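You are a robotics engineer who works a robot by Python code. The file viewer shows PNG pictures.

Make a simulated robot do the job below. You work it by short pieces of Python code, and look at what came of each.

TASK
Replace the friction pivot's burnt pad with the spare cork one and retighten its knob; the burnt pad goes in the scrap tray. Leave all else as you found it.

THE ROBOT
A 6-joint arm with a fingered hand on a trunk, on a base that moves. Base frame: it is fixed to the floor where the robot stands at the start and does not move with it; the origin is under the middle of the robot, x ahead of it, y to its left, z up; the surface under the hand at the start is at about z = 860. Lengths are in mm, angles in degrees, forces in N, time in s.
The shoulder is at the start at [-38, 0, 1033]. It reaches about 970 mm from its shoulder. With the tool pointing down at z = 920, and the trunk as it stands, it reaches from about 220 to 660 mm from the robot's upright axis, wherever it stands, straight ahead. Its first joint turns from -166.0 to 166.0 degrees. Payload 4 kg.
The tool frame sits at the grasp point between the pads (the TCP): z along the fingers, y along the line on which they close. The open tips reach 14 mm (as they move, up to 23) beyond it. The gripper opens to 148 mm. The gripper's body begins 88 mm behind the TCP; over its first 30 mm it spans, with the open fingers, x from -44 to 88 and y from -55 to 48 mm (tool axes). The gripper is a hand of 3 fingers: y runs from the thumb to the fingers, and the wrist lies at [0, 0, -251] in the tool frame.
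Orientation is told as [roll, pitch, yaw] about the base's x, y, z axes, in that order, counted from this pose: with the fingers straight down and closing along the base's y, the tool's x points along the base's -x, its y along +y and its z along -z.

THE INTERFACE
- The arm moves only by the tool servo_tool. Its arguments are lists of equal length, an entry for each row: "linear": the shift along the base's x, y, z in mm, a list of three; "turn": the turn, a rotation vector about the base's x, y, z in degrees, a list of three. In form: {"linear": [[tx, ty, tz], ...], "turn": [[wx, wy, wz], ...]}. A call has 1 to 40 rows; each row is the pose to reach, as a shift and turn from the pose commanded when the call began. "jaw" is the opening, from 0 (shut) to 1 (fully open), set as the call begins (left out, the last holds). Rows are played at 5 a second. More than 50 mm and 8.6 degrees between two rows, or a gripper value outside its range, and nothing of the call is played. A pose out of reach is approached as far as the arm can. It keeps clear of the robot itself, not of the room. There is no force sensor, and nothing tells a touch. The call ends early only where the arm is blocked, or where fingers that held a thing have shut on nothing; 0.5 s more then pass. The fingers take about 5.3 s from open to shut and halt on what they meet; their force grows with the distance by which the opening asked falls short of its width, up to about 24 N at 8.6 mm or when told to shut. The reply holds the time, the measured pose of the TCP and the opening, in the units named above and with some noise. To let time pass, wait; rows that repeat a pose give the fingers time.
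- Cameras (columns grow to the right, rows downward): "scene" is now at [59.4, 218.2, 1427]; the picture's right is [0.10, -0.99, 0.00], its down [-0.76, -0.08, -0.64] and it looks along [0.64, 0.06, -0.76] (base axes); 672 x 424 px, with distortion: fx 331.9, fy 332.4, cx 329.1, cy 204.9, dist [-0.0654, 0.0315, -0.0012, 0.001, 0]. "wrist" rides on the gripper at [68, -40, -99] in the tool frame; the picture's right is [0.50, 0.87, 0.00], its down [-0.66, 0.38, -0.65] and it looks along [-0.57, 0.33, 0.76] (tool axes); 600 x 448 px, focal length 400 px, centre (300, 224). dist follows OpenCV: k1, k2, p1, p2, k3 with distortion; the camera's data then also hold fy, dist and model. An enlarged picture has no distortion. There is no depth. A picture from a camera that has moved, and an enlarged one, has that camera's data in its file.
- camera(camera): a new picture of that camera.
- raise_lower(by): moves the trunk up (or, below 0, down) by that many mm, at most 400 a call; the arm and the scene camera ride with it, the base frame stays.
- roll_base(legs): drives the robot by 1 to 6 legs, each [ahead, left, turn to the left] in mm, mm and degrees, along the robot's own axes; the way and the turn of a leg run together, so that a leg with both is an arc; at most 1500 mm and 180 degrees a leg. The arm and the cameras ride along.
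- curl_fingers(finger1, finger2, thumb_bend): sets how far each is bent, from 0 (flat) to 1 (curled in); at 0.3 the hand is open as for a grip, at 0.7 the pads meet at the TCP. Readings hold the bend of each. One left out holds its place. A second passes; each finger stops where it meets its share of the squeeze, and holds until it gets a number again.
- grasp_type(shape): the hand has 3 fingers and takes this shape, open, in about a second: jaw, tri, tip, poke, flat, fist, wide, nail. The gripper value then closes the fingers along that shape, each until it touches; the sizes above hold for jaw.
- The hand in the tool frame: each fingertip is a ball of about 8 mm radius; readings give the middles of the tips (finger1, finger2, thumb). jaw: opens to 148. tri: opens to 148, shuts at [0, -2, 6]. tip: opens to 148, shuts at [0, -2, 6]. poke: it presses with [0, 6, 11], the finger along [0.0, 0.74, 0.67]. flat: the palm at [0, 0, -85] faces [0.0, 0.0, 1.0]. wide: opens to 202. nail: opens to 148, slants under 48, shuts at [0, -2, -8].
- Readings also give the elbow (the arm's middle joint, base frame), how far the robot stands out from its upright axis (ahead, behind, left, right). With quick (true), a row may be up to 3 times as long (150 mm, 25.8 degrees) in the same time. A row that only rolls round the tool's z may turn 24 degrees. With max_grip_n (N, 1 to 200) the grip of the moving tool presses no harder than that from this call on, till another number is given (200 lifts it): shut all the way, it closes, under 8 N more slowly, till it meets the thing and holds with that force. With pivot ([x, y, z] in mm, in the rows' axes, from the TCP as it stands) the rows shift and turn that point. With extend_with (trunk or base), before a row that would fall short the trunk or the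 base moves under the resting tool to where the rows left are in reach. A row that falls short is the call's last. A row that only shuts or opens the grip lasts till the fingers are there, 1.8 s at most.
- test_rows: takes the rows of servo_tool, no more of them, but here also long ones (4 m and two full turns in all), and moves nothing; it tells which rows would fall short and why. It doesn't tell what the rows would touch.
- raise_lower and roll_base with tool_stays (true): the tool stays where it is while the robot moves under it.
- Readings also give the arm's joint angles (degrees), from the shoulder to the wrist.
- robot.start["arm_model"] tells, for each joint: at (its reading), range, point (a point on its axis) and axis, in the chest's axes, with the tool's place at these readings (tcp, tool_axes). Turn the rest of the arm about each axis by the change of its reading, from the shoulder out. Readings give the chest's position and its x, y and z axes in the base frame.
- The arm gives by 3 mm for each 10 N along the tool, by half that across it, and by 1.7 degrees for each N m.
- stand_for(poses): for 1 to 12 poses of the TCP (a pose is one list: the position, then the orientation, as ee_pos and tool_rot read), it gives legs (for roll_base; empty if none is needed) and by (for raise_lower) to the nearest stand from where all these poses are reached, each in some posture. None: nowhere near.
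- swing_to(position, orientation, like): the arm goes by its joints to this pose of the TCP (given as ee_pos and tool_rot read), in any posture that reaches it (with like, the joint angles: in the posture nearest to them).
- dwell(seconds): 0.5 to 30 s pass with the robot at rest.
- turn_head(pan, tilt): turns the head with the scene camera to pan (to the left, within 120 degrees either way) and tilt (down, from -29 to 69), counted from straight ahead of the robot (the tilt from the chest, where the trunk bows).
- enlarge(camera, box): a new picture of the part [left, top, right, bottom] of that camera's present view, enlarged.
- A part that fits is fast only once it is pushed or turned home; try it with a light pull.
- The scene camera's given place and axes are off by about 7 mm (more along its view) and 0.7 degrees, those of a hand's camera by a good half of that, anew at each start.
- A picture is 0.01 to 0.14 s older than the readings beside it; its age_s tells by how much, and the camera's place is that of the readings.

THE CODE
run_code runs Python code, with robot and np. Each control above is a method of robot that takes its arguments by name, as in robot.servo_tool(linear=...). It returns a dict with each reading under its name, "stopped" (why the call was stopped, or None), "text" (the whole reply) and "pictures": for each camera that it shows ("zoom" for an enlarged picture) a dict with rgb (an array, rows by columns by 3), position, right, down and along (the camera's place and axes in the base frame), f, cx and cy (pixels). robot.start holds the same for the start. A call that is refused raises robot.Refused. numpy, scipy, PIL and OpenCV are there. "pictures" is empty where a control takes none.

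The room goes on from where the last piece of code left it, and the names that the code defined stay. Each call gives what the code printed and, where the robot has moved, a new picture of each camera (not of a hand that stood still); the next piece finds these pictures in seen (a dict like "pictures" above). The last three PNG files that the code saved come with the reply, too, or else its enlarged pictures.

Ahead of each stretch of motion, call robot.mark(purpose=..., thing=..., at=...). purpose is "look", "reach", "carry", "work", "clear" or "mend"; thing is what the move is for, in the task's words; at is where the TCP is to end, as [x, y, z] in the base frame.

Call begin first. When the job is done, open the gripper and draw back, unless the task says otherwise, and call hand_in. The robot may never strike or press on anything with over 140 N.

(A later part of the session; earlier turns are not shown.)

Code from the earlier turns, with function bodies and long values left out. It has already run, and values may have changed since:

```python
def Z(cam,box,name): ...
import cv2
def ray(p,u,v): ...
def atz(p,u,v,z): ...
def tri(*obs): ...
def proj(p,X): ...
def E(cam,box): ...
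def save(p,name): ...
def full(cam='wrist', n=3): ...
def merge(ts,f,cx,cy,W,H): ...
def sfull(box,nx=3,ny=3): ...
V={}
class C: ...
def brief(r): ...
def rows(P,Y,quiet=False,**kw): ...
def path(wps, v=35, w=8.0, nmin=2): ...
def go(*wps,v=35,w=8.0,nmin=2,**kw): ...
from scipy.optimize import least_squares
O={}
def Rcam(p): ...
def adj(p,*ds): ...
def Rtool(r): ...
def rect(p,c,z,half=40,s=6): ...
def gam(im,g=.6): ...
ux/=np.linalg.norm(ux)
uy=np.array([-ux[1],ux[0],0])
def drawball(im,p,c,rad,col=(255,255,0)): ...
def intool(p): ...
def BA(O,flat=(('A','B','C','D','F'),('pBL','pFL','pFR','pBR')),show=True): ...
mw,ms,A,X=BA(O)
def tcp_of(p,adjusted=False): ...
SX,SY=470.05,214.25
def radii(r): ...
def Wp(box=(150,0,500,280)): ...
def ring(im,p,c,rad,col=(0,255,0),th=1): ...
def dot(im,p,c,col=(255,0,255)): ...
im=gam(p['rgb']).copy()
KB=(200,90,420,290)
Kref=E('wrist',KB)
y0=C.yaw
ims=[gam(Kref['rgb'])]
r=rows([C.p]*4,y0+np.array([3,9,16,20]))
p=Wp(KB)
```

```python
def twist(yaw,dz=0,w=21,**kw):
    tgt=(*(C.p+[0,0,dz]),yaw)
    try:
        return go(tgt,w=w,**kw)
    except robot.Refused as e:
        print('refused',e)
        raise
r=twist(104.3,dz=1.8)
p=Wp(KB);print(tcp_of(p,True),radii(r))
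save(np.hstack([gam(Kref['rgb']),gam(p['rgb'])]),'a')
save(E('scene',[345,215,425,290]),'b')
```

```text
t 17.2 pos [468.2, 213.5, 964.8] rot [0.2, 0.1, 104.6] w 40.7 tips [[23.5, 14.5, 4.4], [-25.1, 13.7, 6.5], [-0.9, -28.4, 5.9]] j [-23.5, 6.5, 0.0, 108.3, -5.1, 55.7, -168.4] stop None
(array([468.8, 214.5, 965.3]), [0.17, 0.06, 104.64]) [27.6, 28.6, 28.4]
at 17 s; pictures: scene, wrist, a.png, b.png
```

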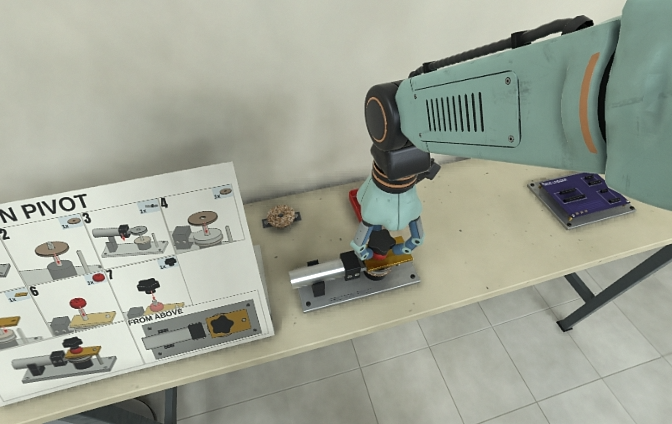

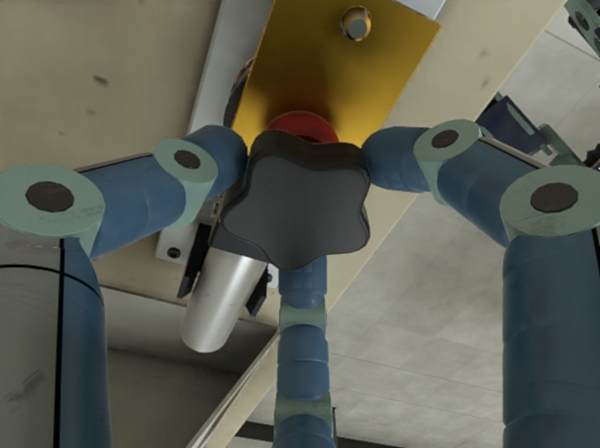

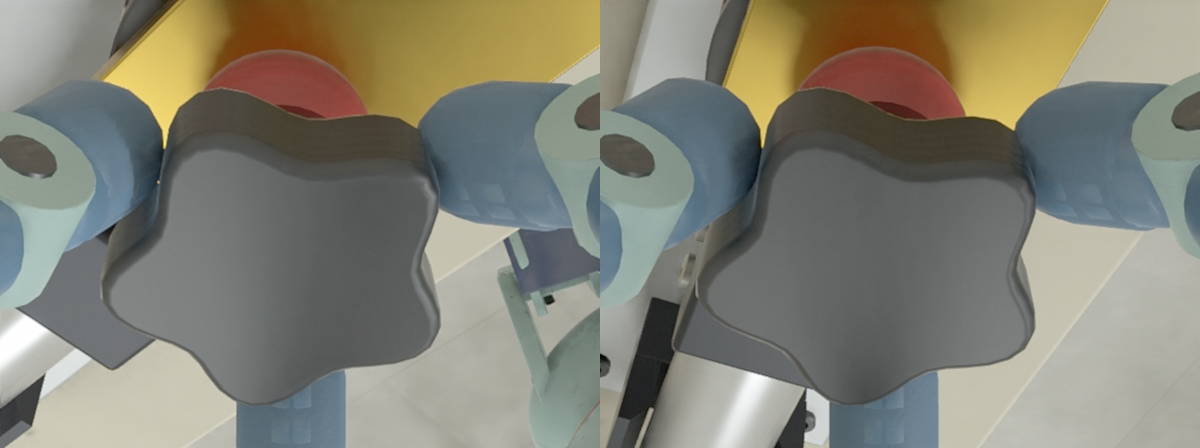

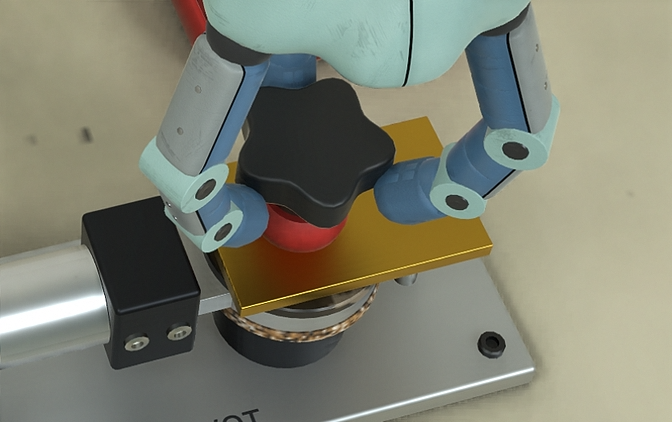

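```python
def jaw(v,**kw): return rows([C.p],[C.yaw],jaw=v,**kw)
robot.mark(purpose='work',thing="friction pivot's knob",at=[SX,SY,968])
jaw(0.41,quiet=True)
r=twist(-231.7,dz=0,w=23)
r=jaw(0);p1=Wp(KB);print(tcp_of(p1,True),radii(r))
r=twist(104.3,dz=3.0)
p=Wp(KB);print(tcp_of(p,True),radii(r),C.p)
save(np.hstack([gam(p1['rgb']),gam(p['rgb'])]),'a')
save(E('scene',[345,215,425,290]),'b')
```

```text
t 21.8 pos [470.8, 211.3, 966.3] rot [-0.1, -0.2, 128.0] w 61.4 tips [[33.5, 19.3, 6.3], [-34.7, 19.6, 5.1], [-0.4, -38.8, 5.5]] j [-23.1, 6.4, 0.0, 108.2, -4.7, 55.7, 167.5] stop None
t 23.3 pos [471.3, 211.0, 965.8] rot [-0.1, -0.2, 128.3] w 44.5 tips [[24.5, 12.9, 5.3], [-24.6, 15.1, 5.0], [-0.1, -28.9, 5.1]] j [-23.1, 6.4, 0.0, 108.2, -4.7, 55.6, 167.2] stop None
(array([470.2, 211.9, 965.5]), [-0.15, -0.21, 128.24]) [27.7, 28.9, 28.9]
t 27.4 pos [471.5, 211.4, 966.5] rot [0.1, 0.2, 104.0] w 43.9 tips [[22.8, 14.3, 5.6], [-24.6, 15.1, 5.0], [-0.1, -28.1, 5.0]] j [-23.3, 6.4, 0.0, 108.0, -5.2, 55.9, -168.0] stop None
(array([469.8, 210.9, 968.2]), [0.11, 0.1, 104.06]) [26.9, 28.9, 28.1] [470.1 214.2 968.8]
at 27 s; pictures: scene, wrist, a.png, b.png
```

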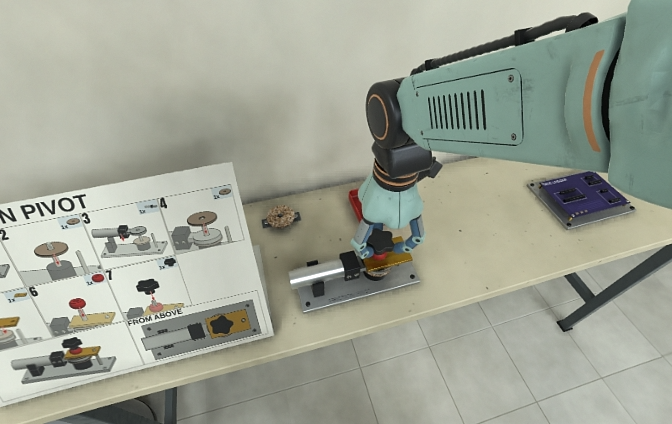

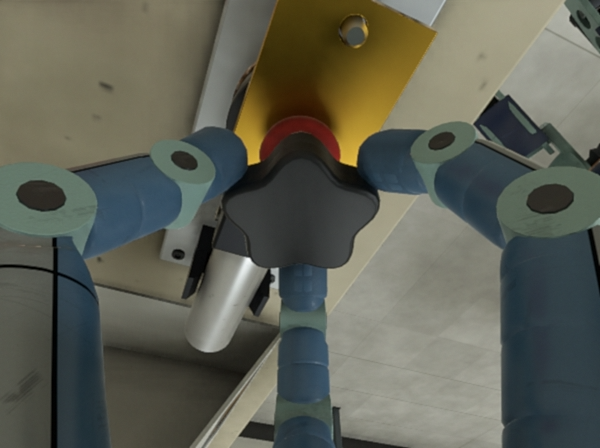

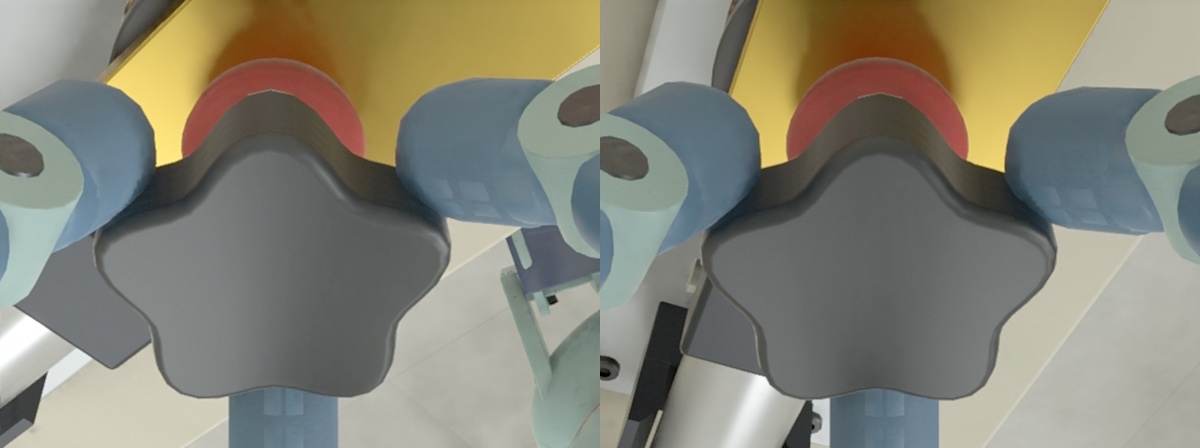

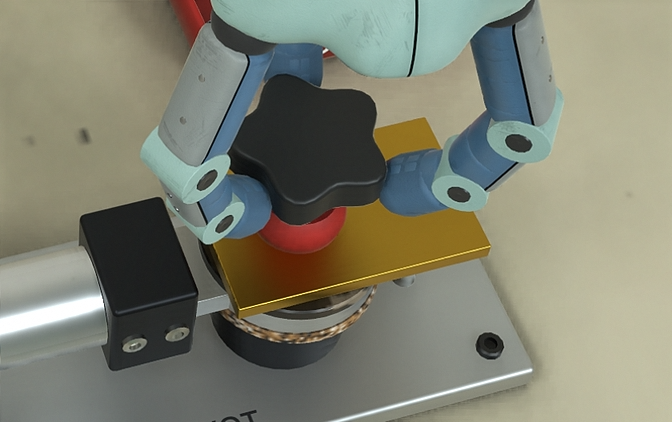

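```python
SB=[345,215,425,290]
s_a=E('scene',SB);w_a=Wp((150,0,500,280))
r=go((*(C.p+[0,0,3]),C.yaw))
s_b=E('scene',SB);w_b=Wp((150,0,500,280));print(tcp_of(w_a,True),tcp_of(w_b,True))
def track(a,b,u,v,h=18,s=25):
    ga=cv2.cvtColor(a['rgb'],cv2.COLOR_RGB2GRAY);gb=cv2.cvtColor(b['rgb'],cv2.COLOR_RGB2GRAY)
    gb=cv2.copyMakeBorder(gb,s,s,s,s,cv2.BORDER_REPLICATE)
    m=cv2.matchTemplate(gb[v-h:v+h+2*s+1,u-h:u+h+2*s+1],ga[v-h:v+h+1,u-h:u+h+1],cv2.TM_CCOEFF_NORMED)
    j,i=np.unravel_index(m.argmax(),m.shape)
    def sub(a,b,c): return .5*(a-c)/(a-2*b+c)
    di=sub(*m[j,i-1:i+2]) if 0<i<2*s else 0;dj=sub(*m[j-1:j+2,i]) if 0<j<2*s else 0
    return round(float(i+di-s),1),round(float(j+dj-s),1),round(float(m.max()),2)
for n,uv in dict(screw=(489,344),knuckle=(518,143),knob=(290,210),plate=(480,246)).items(): print(n,track(s_a,s_b,*uv))
save(np.hstack([gam(w_a['rgb']),gam(w_b['rgb'])]),'a')
```

```text
t 28.0 pos [471.7, 211.3, 966.8] rot [0.2, 0.2, 104.1] w 43.7 tips [[22.8, 14.3, 5.6], [-24.6, 15.1, 5.0], [-0.1, -28.1, 5.0]] j [-23.3, 6.4, 0.0, 107.9, -5.2, 56.1, -168.2] stop None
(array([469.8, 210.9, 968.2]), [0.11, 0.1, 104.06]) (array([471.1, 211.5, 968.2]), [0.09, 0.09, 104.13])
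screw (1.1, -0.1, 1.0)
knuckle (1.5, -1.6, 0.98)
knob (1.4, -0.1, 0.98)
plate (1.1, -0.0, 0.99)
at 28 s; pictures: scene, wrist, a.png
```

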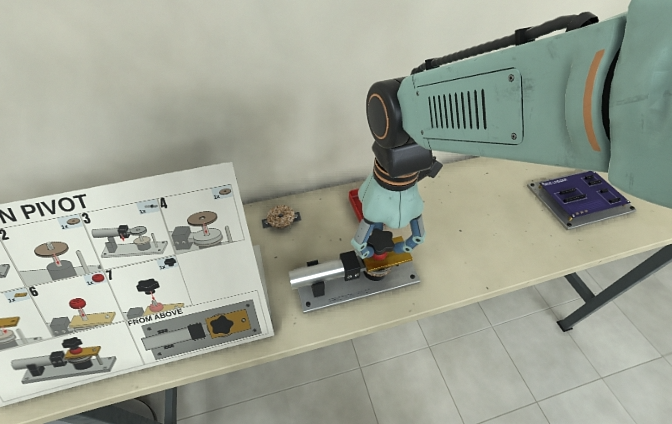

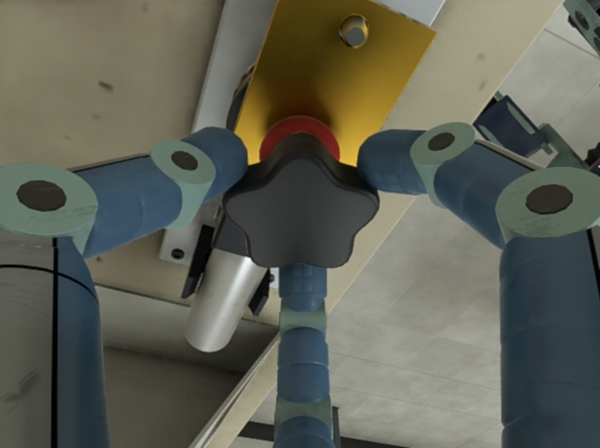

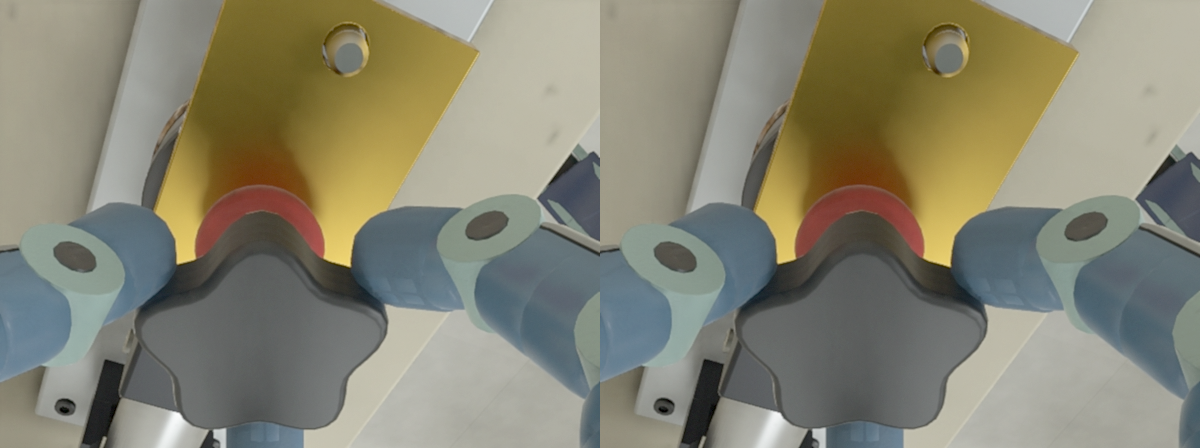

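```python
robot.mark(purpose='work',thing="friction pivot's knob",at=[SX,SY,971])
rows([[SX,SY,967.2]],[C.yaw],jaw=0.41,quiet=True)
r=twist(-231.7,dz=0,w=23)
r=jaw(0);p1=Wp(KB);print(tcp_of(p1,True),radii(r))
r=twist(104.3,dz=4.5)
p=Wp(KB);print(tcp_of(p,True),radii(r),C.p)
s_c=E('scene',SB)
for n,uv in dict(screw=(489,344),knuckle=(518,143),plate=(480,246)).items(): print(n,track(s_a,s_c,*uv))
save(np.hstack([gam(p1['rgb']),gam(p['rgb'])]),'a');save(s_c,'b')
```

```text
t 32.5 pos [470.0, 212.5, 966.9] rot [0.0, 0.2, 128.4] w 62.9 tips [[34.4, 19.6, 6.3], [-34.2, 19.2, 5.4], [-0.5, -37.9, 5.1]] j [-23.5, 6.4, 0.0, 108.0, -5.3, 56.0, 167.9] stop None
t 34.5 pos [470.3, 212.4, 966.4] rot [-0.1, 0.1, 128.1] w 44.5 tips [[22.6, 12.0, 4.6], [-26.7, 14.9, 5.3], [-0.2, -28.5, 5.0]] j [-23.4, 6.4, 0.0, 108.2, -5.1, 55.7, 167.9] stop None
(array([471.1, 213.5, 967.4]), [-0.05, 0.18, 128.11]) [25.6, 30.6, 28.5]
t 38.6 pos [469.7, 212.7, 969.6] rot [0.2, 0.1, 104.7] w 43.4 tips [[22.9, 13.2, 5.2], [-26.7, 14.9, 5.3], [-0.2, -28.5, 5.0]] j [-23.5, 6.3, 0.0, 107.8, -5.1, 56.4, -168.6] stop None
(array([471.3, 214.1, 969. ]), [0.21, 0.09, 104.68]) [26.4, 30.6, 28.5] [470.1 214.2 971.7]
screw (1.9, 0.4, 0.98)
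knuckle (-4.5, -5.8, 0.98)
plate (3.2, 0.2, 0.95)
at 39 s; pictures: scene, wrist, a.png, b.png
```

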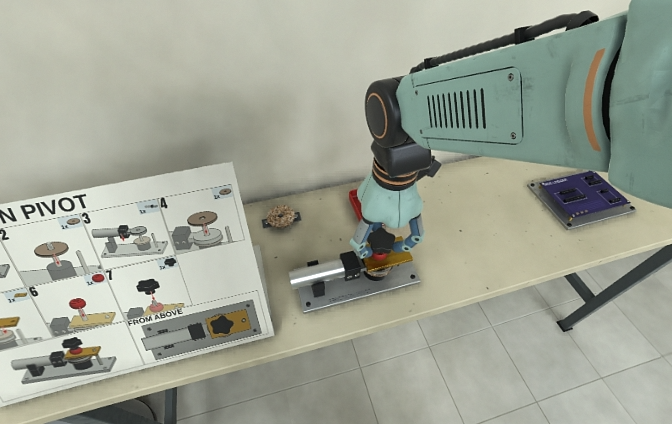

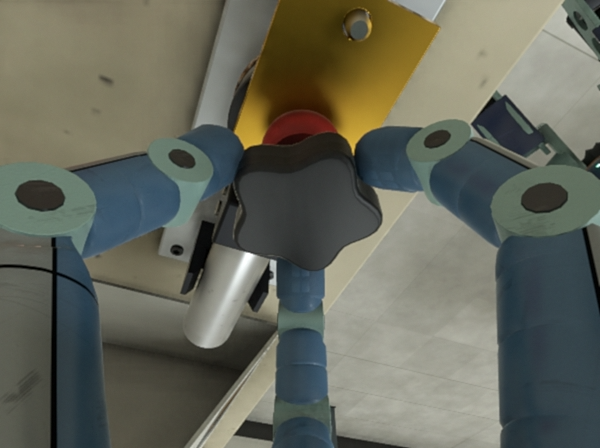

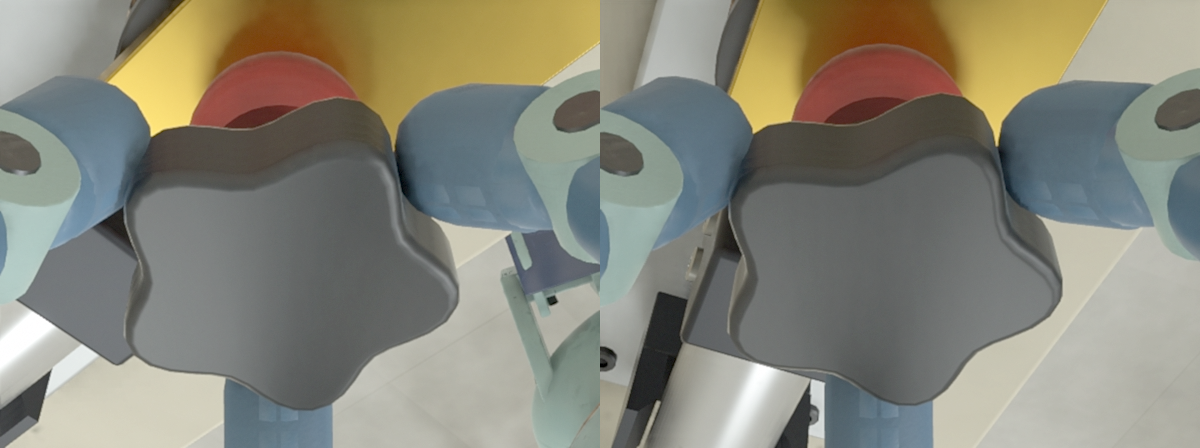

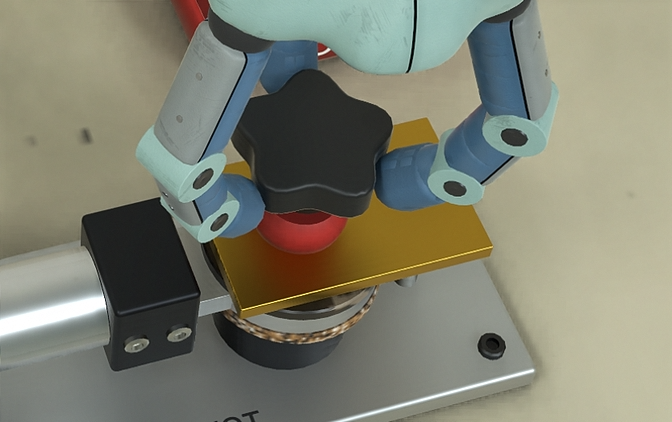

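```python
def rededge(p):
    im=p['rgb'].astype(float);m=(im[...,0]>2.6*im[...,1])&(im[...,2]>0.6*im[...,1])&(im[...,0]>45)
    m=cv2.morphologyEx(m.astype(np.uint8),cv2.MORPH_OPEN,np.ones((3,3),np.uint8))
    ys=np.where(m.sum(1)>25)[0];return int(ys[0]) if len(ys) else None
def stroke_out(z):
    robot.mark(purpose='work',thing="friction pivot's knob",at=[SX,SY,z+4.5])
    rows([[SX,SY,z]],[C.yaw],jaw=0.41,quiet=True)
    r=twist(-231.7,dz=0,w=23,quiet=True)
    r=jaw(0);p1=Wp(KB);print(tcp_of(p1,True),radii(r))
    r=twist(104.3,dz=4.5)
    p=Wp(KB);print(tcp_of(p,True),radii(r),C.p,'red edge',rededge(p1),rededge(p),p['f'])
    s=E('scene',SB)
    save(np.hstack([gam(p1['rgb']),gam(p['rgb'])]),'a');save(s,'b')
    return p1,p,s
o4=stroke_out(968.7)
```

```text
t 45.3 pos [469.0, 211.8, 968.7] rot [0.0, -0.1, 128.3] w 43.6 tips [[22.1, 15.0, 4.9], [-23.4, 14.7, 5.2], [-0.1, -28.2, 5.1]] j [-23.4, 6.1, 0.0, 108.3, -4.9, 55.9, 167.7] stop None
(array([467.8, 212.5, 968.2]), [0.04, -0.05, 128.29]) [26.7, 27.6, 28.2]
t 49.3 pos [466.9, 213.2, 969.7] rot [0.4, 0.1, 104.6] w 43.2 tips [[24.1, 14.1, 5.3], [-23.9, 14.5, 4.3], [-0.3, -28.4, 4.1]] j [-23.6, 6.1, 0.0, 108.0, -5.1, 56.7, -168.4] stop None
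(array([468.5, 214.7, 969.9]), [0.31, 0.18, 104.65]) [27.9, 28.0, 28.4] [470.1 214.2 973.2] red edge 44 39 897.2
at 49 s; pictures: scene, wrist, a.png, b.png
```

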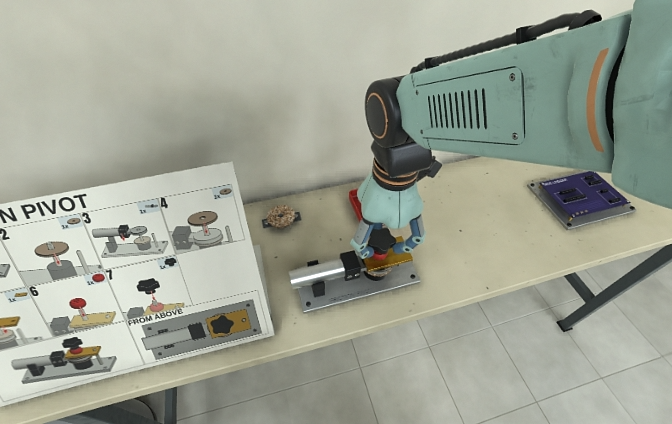

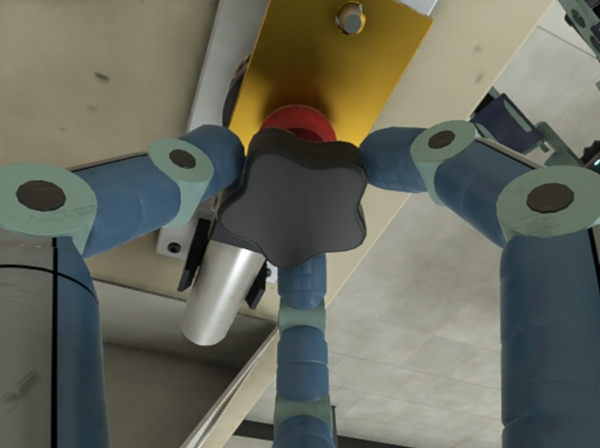

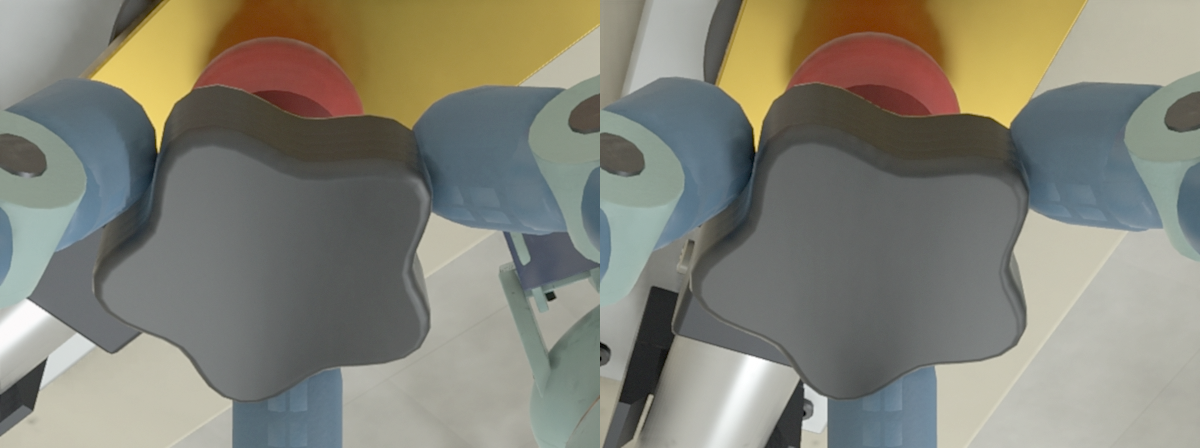

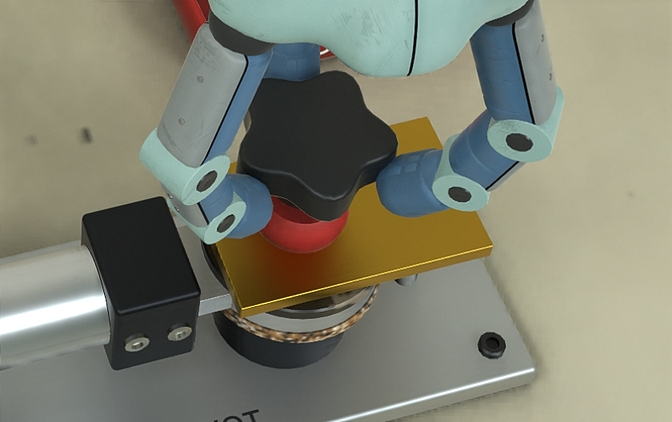

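```python
o5=stroke_out(969.8)
```

```text
t 55.3 pos [470.1, 212.0, 969.5] rot [-0.1, -0.2, 128.4] w 43.1 tips [[24.0, 13.0, 5.0], [-24.0, 13.9, 4.6], [0.4, -30.2, 5.7]] j [-23.3, 6.1, 0.0, 108.0, -4.8, 56.1, 167.2] stop None
(array([470.7, 212.1, 969.1]), [-0.15, -0.15, 128.63]) [27.3, 27.7, 30.2]
t 59.4 pos [470.5, 213.0, 975.5] rot [0.1, 0.2, 104.5] w 43.9 tips [[22.7, 15.4, 5.4], [-25.1, 15.2, 4.8], [-0.2, -27.1, 4.1]] j [-23.6, 5.9, 0.0, 107.4, -5.2, 57.2, -168.4] stop None
(array([470.3, 213.1, 974.3]), [0.07, 0.1, 104.57]) [27.4, 29.3, 27.1] [470.1 214.2 974.3] red edge 48 35 897.2
at 59 s; pictures: scene, wrist, a.png, b.png
```

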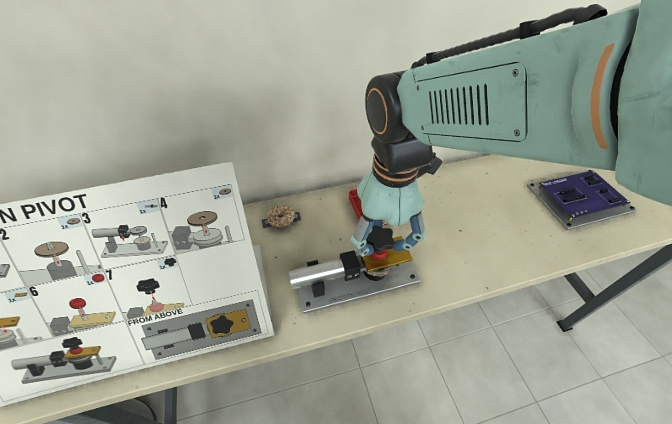

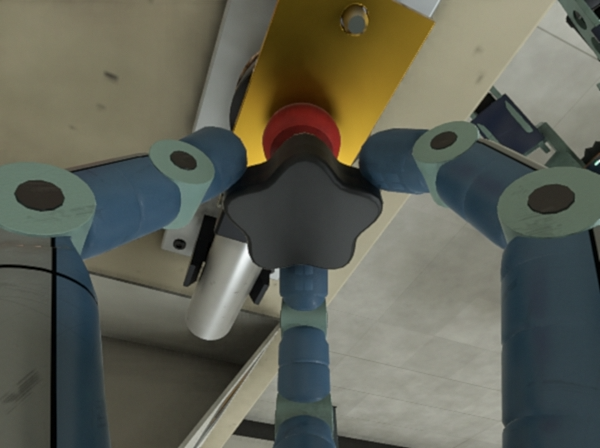

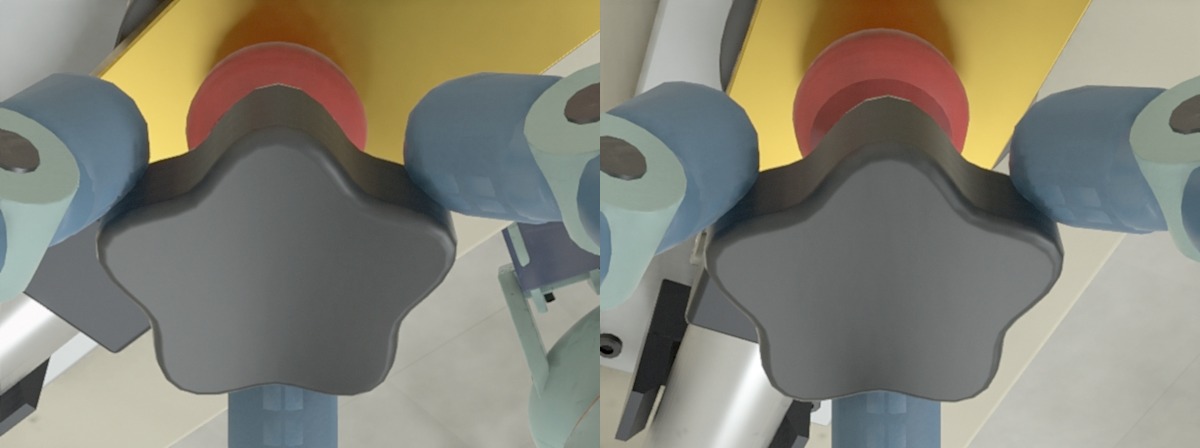

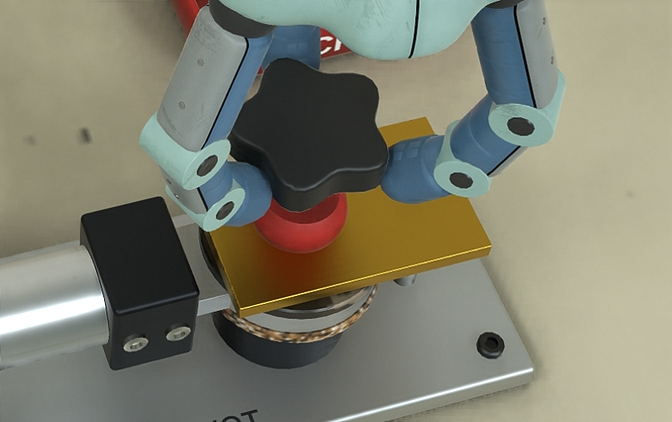

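```python
def UV(u,v): return (np.array([SX,SY,0])+u*ux+v*uy)[:2]
KP=UV(240,55)
robot.mark(purpose='carry',thing="friction pivot's knob",at=[*KP,884])
r=go((SX,SY,1000,104.3),v=10)
V['w5']=full('wrist',3);V['w5']['r']=r
s5=E('scene',SB)
save(gam(V['w5']['rgb'][0:900,450:1350],.7),'a');save(s5,'b')
```

```text
t 60.5 pos [470.2, 213.0, 998.9] rot [0.1, 0.0, 104.3] w 44.2 tips [[22.7, 15.4, 5.4], [-25.1, 15.2, 4.8], [-0.2, -27.1, 4.1]] j [-23.8, 4.4, 0.0, 105.1, -4.9, 60.8, -168.4] stop None
at 61 s; pictures: scene, wrist, a.png, b.png
```

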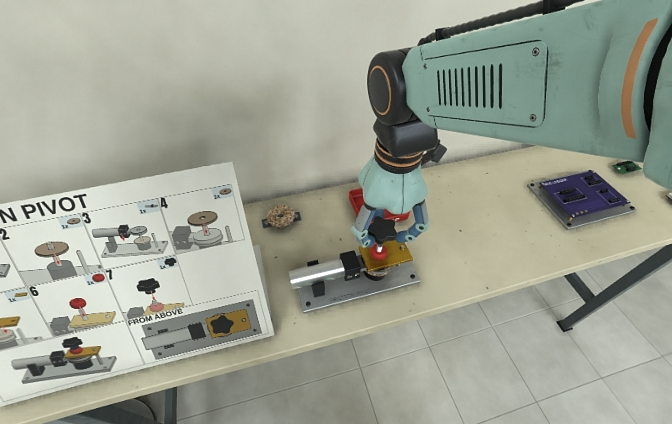

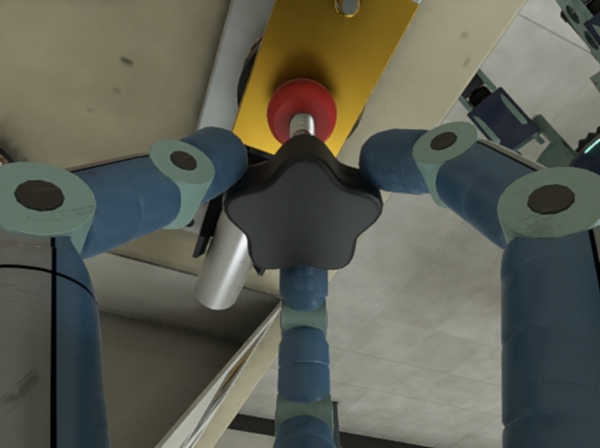

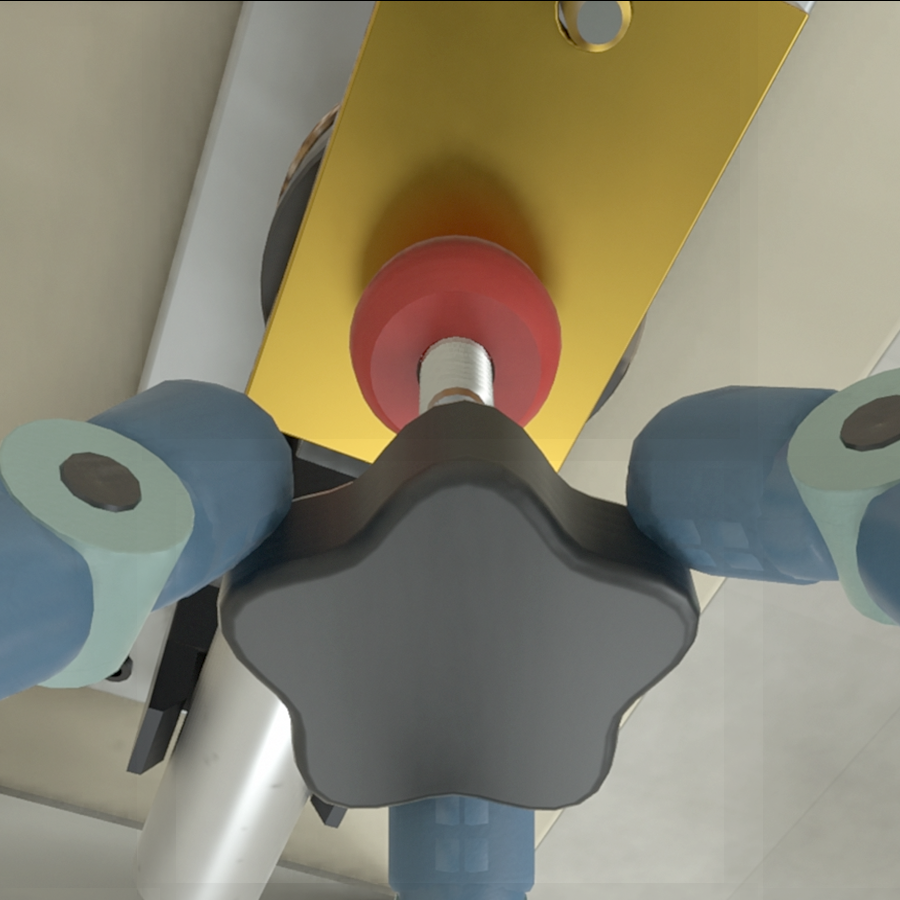

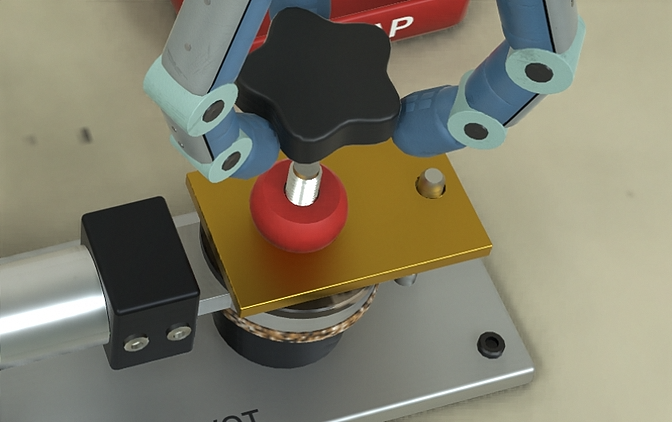

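```python
def loc(p,obs,sig=(1.2,1.2,1.2,.1,.1,.1),px=1.0):
    P=np.array([X[n] for n in obs]);U=np.array(list(obs.values()),float)
    s=least_squares(lambda d:np.r_[d/np.array(sig),((proj(adj(p,d),P)-U)/px).ravel()],np.zeros(6))
    q=adj(p,s.x);print('loc shift',q['position']-p['position'],np.round(s.x[3:],2).tolist(),'res',np.round(s.fun[6:]*px,1).tolist());return q
def zaxis(p,u,v,xy=None):
    xy=(SX,SY) if xy is None else xy
    o,d=ray(p,u,v);t=((np.array(xy)-o[:2])@d[:2])/(d[:2]@d[:2]);return o+t*d
q=loc(adj(s5,ms),dict(pin=(434,175),sFR=(490,342),A=(85,136)))
for n,uv in dict(springtop=(302,193),studtop=(307,166),knobtop=(318,70)).items(): print(n,zaxis(q,*uv))
z6=adj(E('scene',[365,228,405,268]),ms)
for k in('position','right','down','along'): z6[k]=q[k]
im=gam(z6['rgb']).copy()
for z,rr in((941,12),(932.7,16.5),(954,5),(978,11)): ring(im,z6,(SX,SY,z),rr)
save(np.vstack([gam(z6['rgb']),im]),'a')
```

```text
loc shift [-0.2  0.2 -0.1] [0.03, 0.02, 0.06] res [-0.9, 0.6, 0.5, 0.5, 0.4, -1.2]
springtop [470.  214.1 939.9]
studtop [470.  214.2 954.8]
knobtop [ 470.4  216.3 1002.8]
at 61 s; pictures: a.png
```

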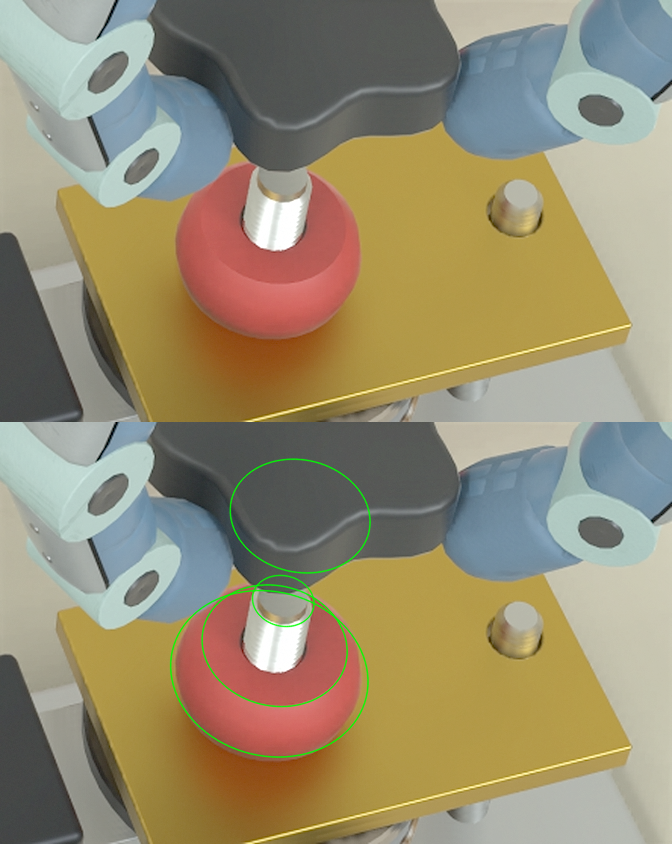

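```python
Khold=E('wrist',KB)
a=UV(120,25)
r=go((*a,1000,70),(*KP,930,35),(*KP,895,30),v=35)
k1=E('wrist',KB)
r=go((*KP,883,30),v=5)
k2=E('wrist',KB);print(tcp_of(k2))
save(np.hstack([gam(k1['rgb']),gam(k2['rgb'])]),'a')
S=robot.camera(camera='scene')['pictures']['scene']
def sbox(P,h=35):
    d=np.array(P,float)-np.array(S['position']);c=Rcam(S).T@d
    uv=cv2.projectPoints(c.reshape(1,1,3),np.zeros(3),np.zeros(3),np.array([[S['f'],0,S['cx']],[0,S['fy'],S['cy']],[0,0,1.]]),np.array(S['dist'],float))[0].ravel()
    return [uv[0]-1.58*h,uv[1]-h,uv[0]+1.58*h,uv[1]+h]
save(E('scene',sbox([*KP,880])),'b')
```

```text
t 63.2 pos [608.9, 9.2, 895.3] rot [0.2, 0.1, 30.0] w 44.1 tips [[22.7, 15.4, 5.4], [-25.1, 15.2, 4.8], [-0.2, -27.1, 4.1]] j [4.5, 25.8, 0.0, 88.4, 1.2, 55.4, -125.0] stop None
t 64.4 pos [609.3, 9.1, 882.5] rot [0.1, 0.1, 30.1] w 44.1 tips [[23.9, 15.0, 4.9], [-24.6, 15.8, 4.9], [-0.2, -27.1, 4.1]] j [4.5, 26.8, 0.0, 88.9, 1.1, 53.9, -125.0] stop None
(array([609. ,  10.6, 881.4]), [0.22, 0.17, 30.2])
at 64 s; pictures: scene, wrist, a.png, b.png
```

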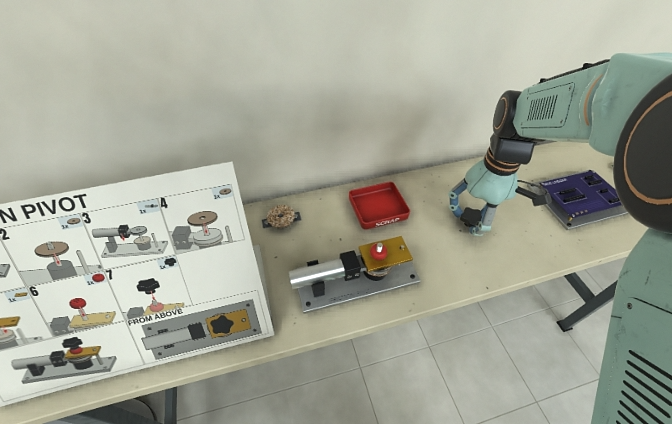

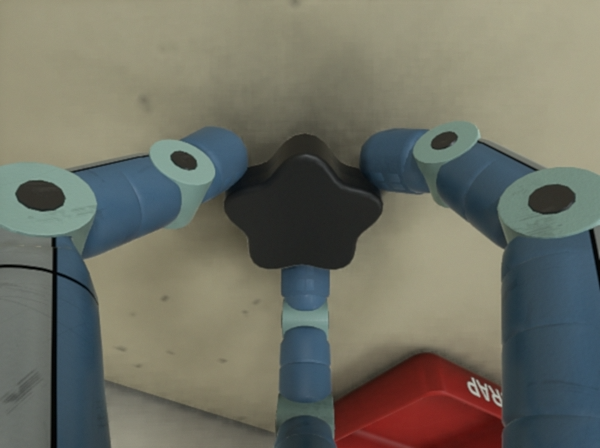

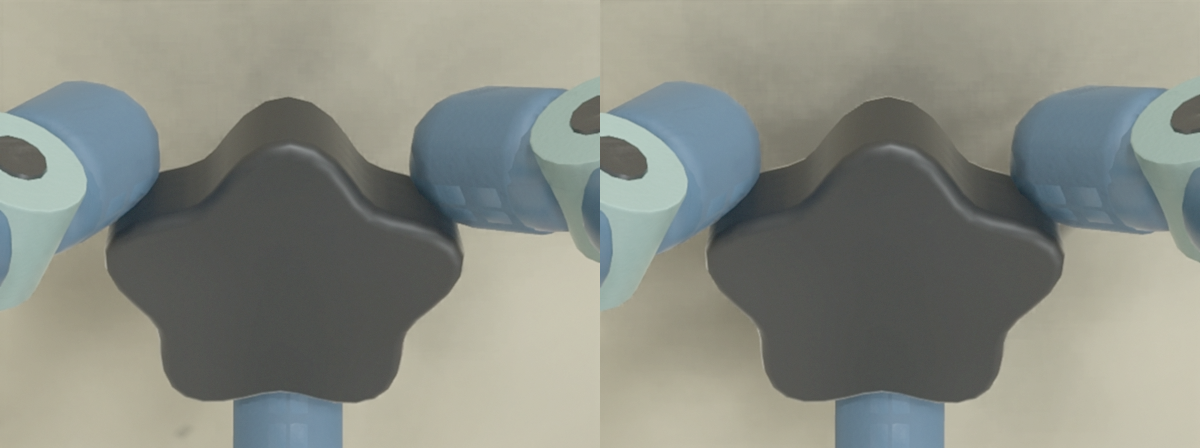

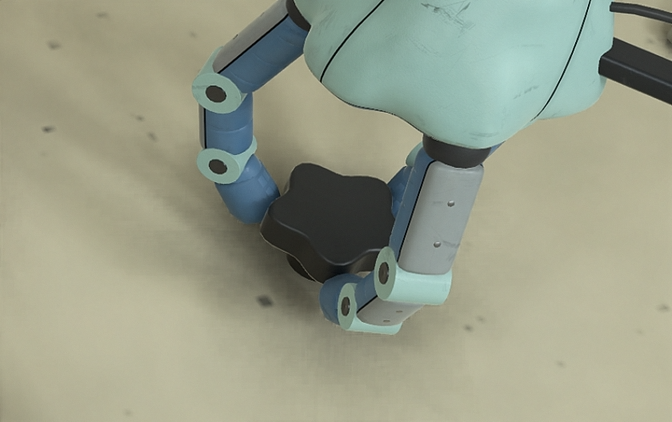

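```python
TB=(90,270,290,420)
t1=E('wrist',TB)
r=go((*KP,881,30),v=5)
t2=E('wrist',TB);k3=E('wrist',KB);print(tcp_of(k3))
def zp(p,u,v): return int(round(p['cx']+(u-300)*p['f']/400.5)),int(round(p['cy']+(v-224)*p['f']/400.5))
print(track(t1,t2,*zp(t1,165,299)),track(t1,t2,*zp(t1,221,360)),track(k2,k3,288,148),track(k1,k2,288,148))
P=atz(t1,*zp(t1,221,360),860);print('px per mm',proj(t1,P+[0,0,1])-proj(t1,P))
```

```text
t 65.3 pos [608.3, 9.9, 882.6] rot [0.1, 0.1, 30.1] w 43.8 tips [[23.9, 15.0, 4.9], [-24.6, 15.8, 4.9], [-0.2, -27.1, 4.1]] j [4.4, 26.8, 0.0, 89.0, 1.2, 53.8, -125.0] stop None
(array([609. ,  11.2, 880.9]), [0.23, 0.1, 30.2])
(-2.9, -0.9, 0.99) (-2.1, -0.6, 0.98) (0.0, -0.8, 0.99) (0.3, -0.0, 1.0)
px per mm [-0.8  4.9]
at 65 s; pictures: scene, wrist, 161_zoom.png, 163_zoom.png, 164_zoom.png
```

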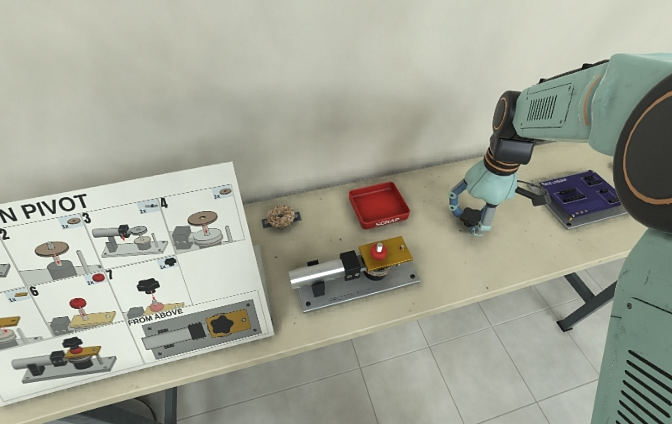

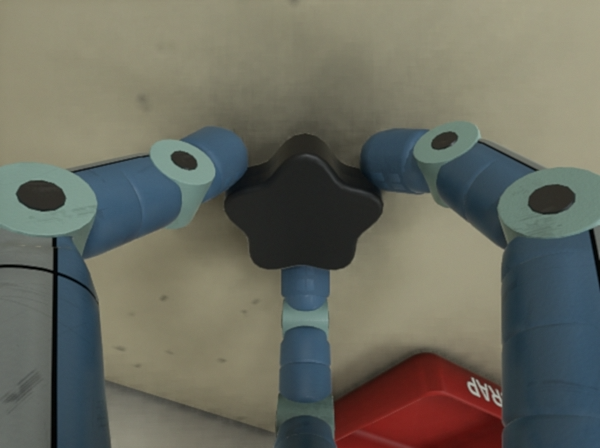

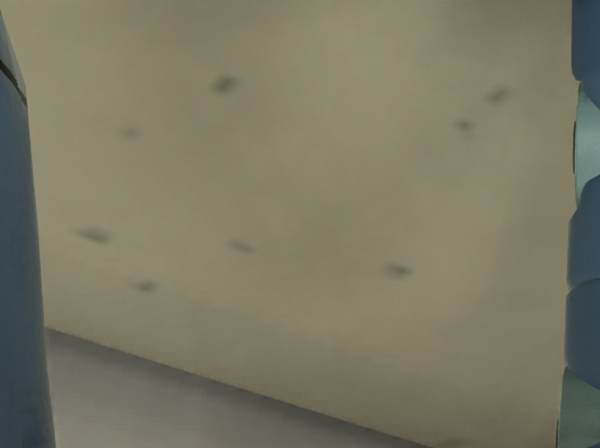

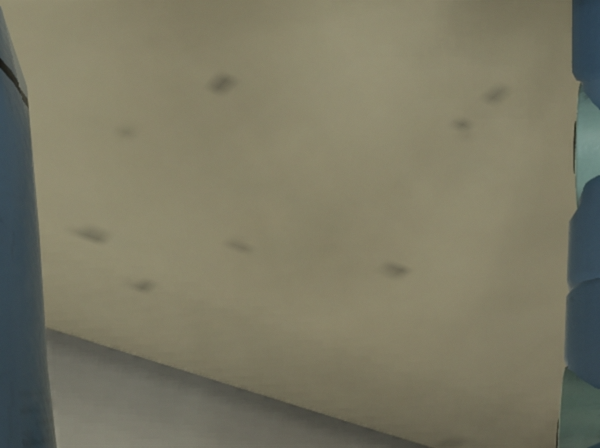

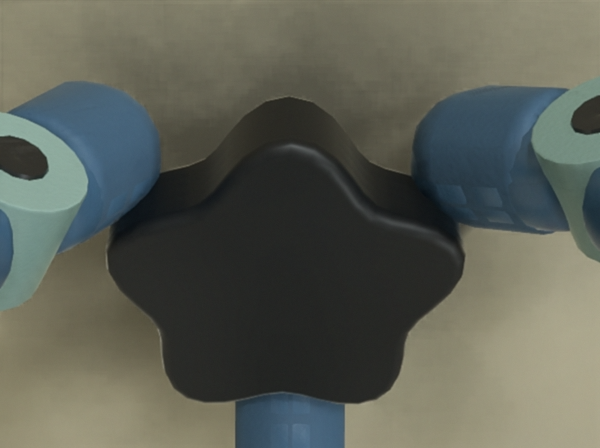

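```python
V['s2']=sfull([335,225,425,295],2,2)
robot.mark(purpose='clear',thing="friction pivot's knob",at=[*KP,925])
rows([[*KP,883]],[30],jaw=0.41,quiet=True)
r=jaw(0.41)
Kpark=E('wrist',KB)
robot.mark(purpose='reach',thing="red spring under the knob",at=[SX,SY,940])
r=go((*KP,925,30),(*UV(150,30),985,45),(*UV(20,4),985,60),(SX,SY,972,60),v=35)
V['w6']=full('wrist',3);V['w6']['r']=r
save(gam(V['w6']['rgb'][0:900,450:1350],.7),'a');save(E('scene',sbox([*KP,875],22)),'b')
```

```text
t 66.8 pos [608.4, 9.8, 882.7] rot [0.1, 0.1, 30.1] w 60.7 tips [[32.9, 18.6, 6.7], [-33.4, 18.8, 6.1], [0.3, -39.0, 6.0]] j [4.4, 26.8, 0.0, 89.0, 1.1, 53.9, -125.0] stop None
t 69.1 pos [468.3, 212.8, 970.6] rot [-0.2, 0.0, 60.1] w 60.0 tips [[32.9, 18.6, 6.7], [-33.4, 18.8, 6.1], [0.3, -39.0, 6.0]] j [-23.5, 5.8, 0.0, 108.3, -5.2, 56.1, -123.9] stop None
at 69 s; pictures: scene, wrist, a.png, b.png
```

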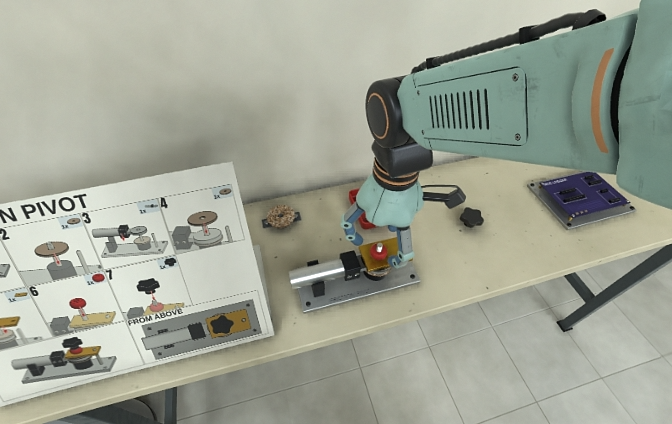

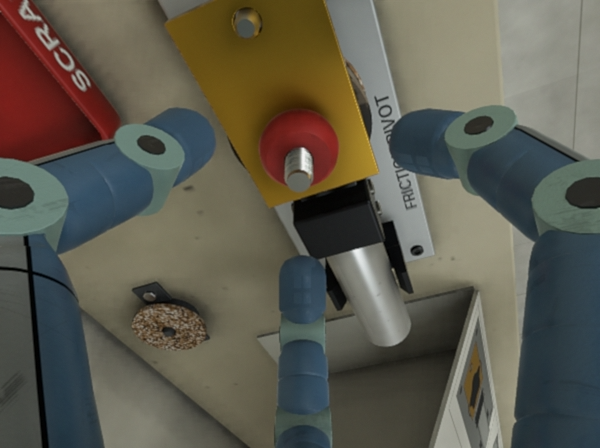

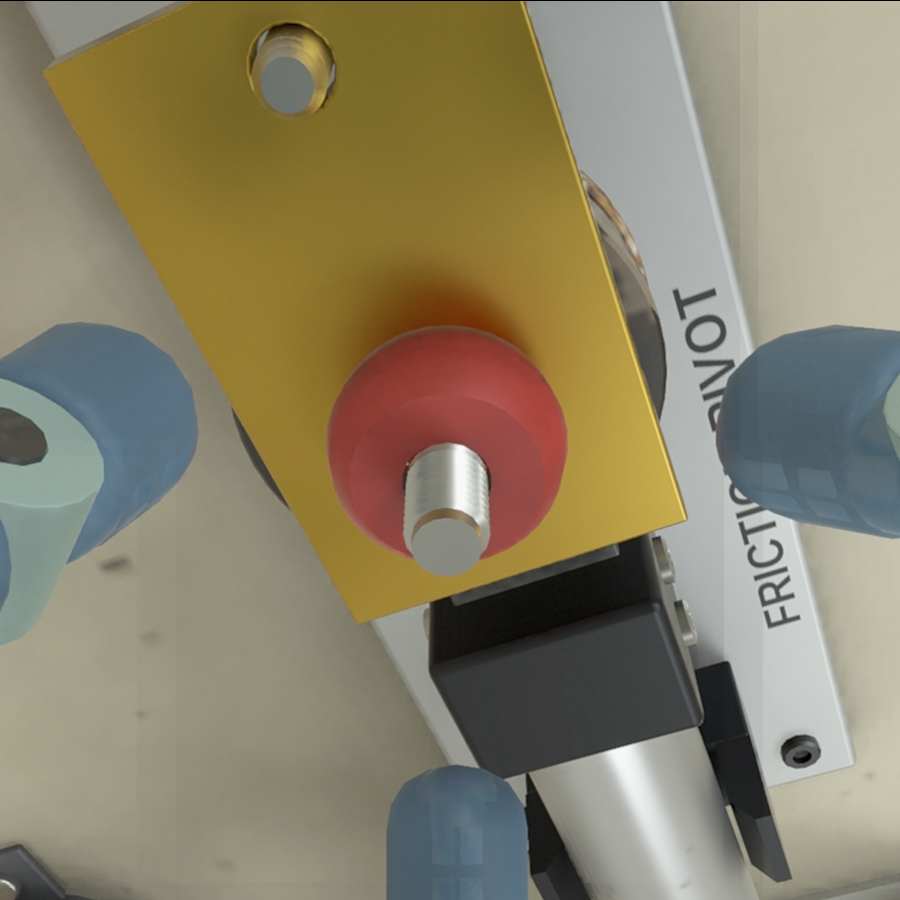

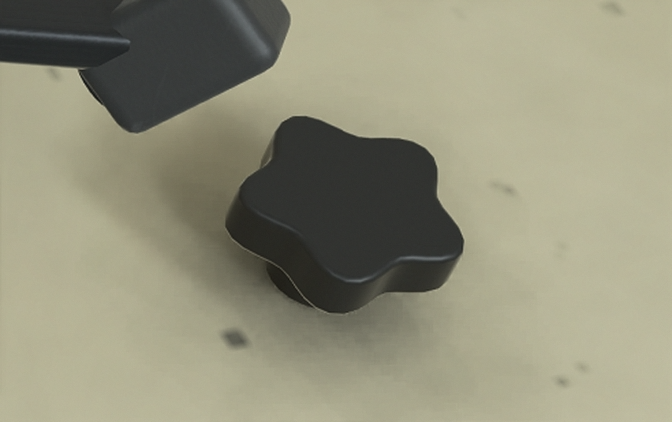

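```python
def crops(p,pts,h=30,s=4):
    out=[]
    for (u,v) in pts:
        c=cv2.getRectSubPix(p['rgb'],(2*h+1,2*h+1),(float(u),float(v)))
        c=cv2.resize(gam(c,.7),None,fx=s,fy=s,interpolation=cv2.INTER_CUBIC)
        cv2.drawMarker(c,(h*s+s//2,h*s+s//2),(255,0,255),cv2.MARKER_CROSS,11,1);out.append(c)
    return np.hstack(out)
O['w6']=dict(pin=(737,85),sFL=(1252,754),A=(565,565),stud=(897,547),sp=(505,1000),spR=(447,893),st=(772,1011))
q=adj(V['s2'],ms);X['stud']=np.array([SX,SY,954.8])
ns=['pin','stud','sFR','A'];pp=[np.round(proj(q,X[n])) for n in ns];print(pp,q['f'])
a=crops(V['w6'],list(O['w6'].values()),40,2);b=crops(V['s2'],pp,40,2)
save(np.vstack([a,np.pad(b,((0,0),(0,a.shape[1]-b.shape[1]),(0,0)))]),'a')
```

```text
[array([774., 247.]), array([554., 230.]), array([874., 538.]), array([169., 176.])] 3223.3
at 69 s; pictures: a.png
```

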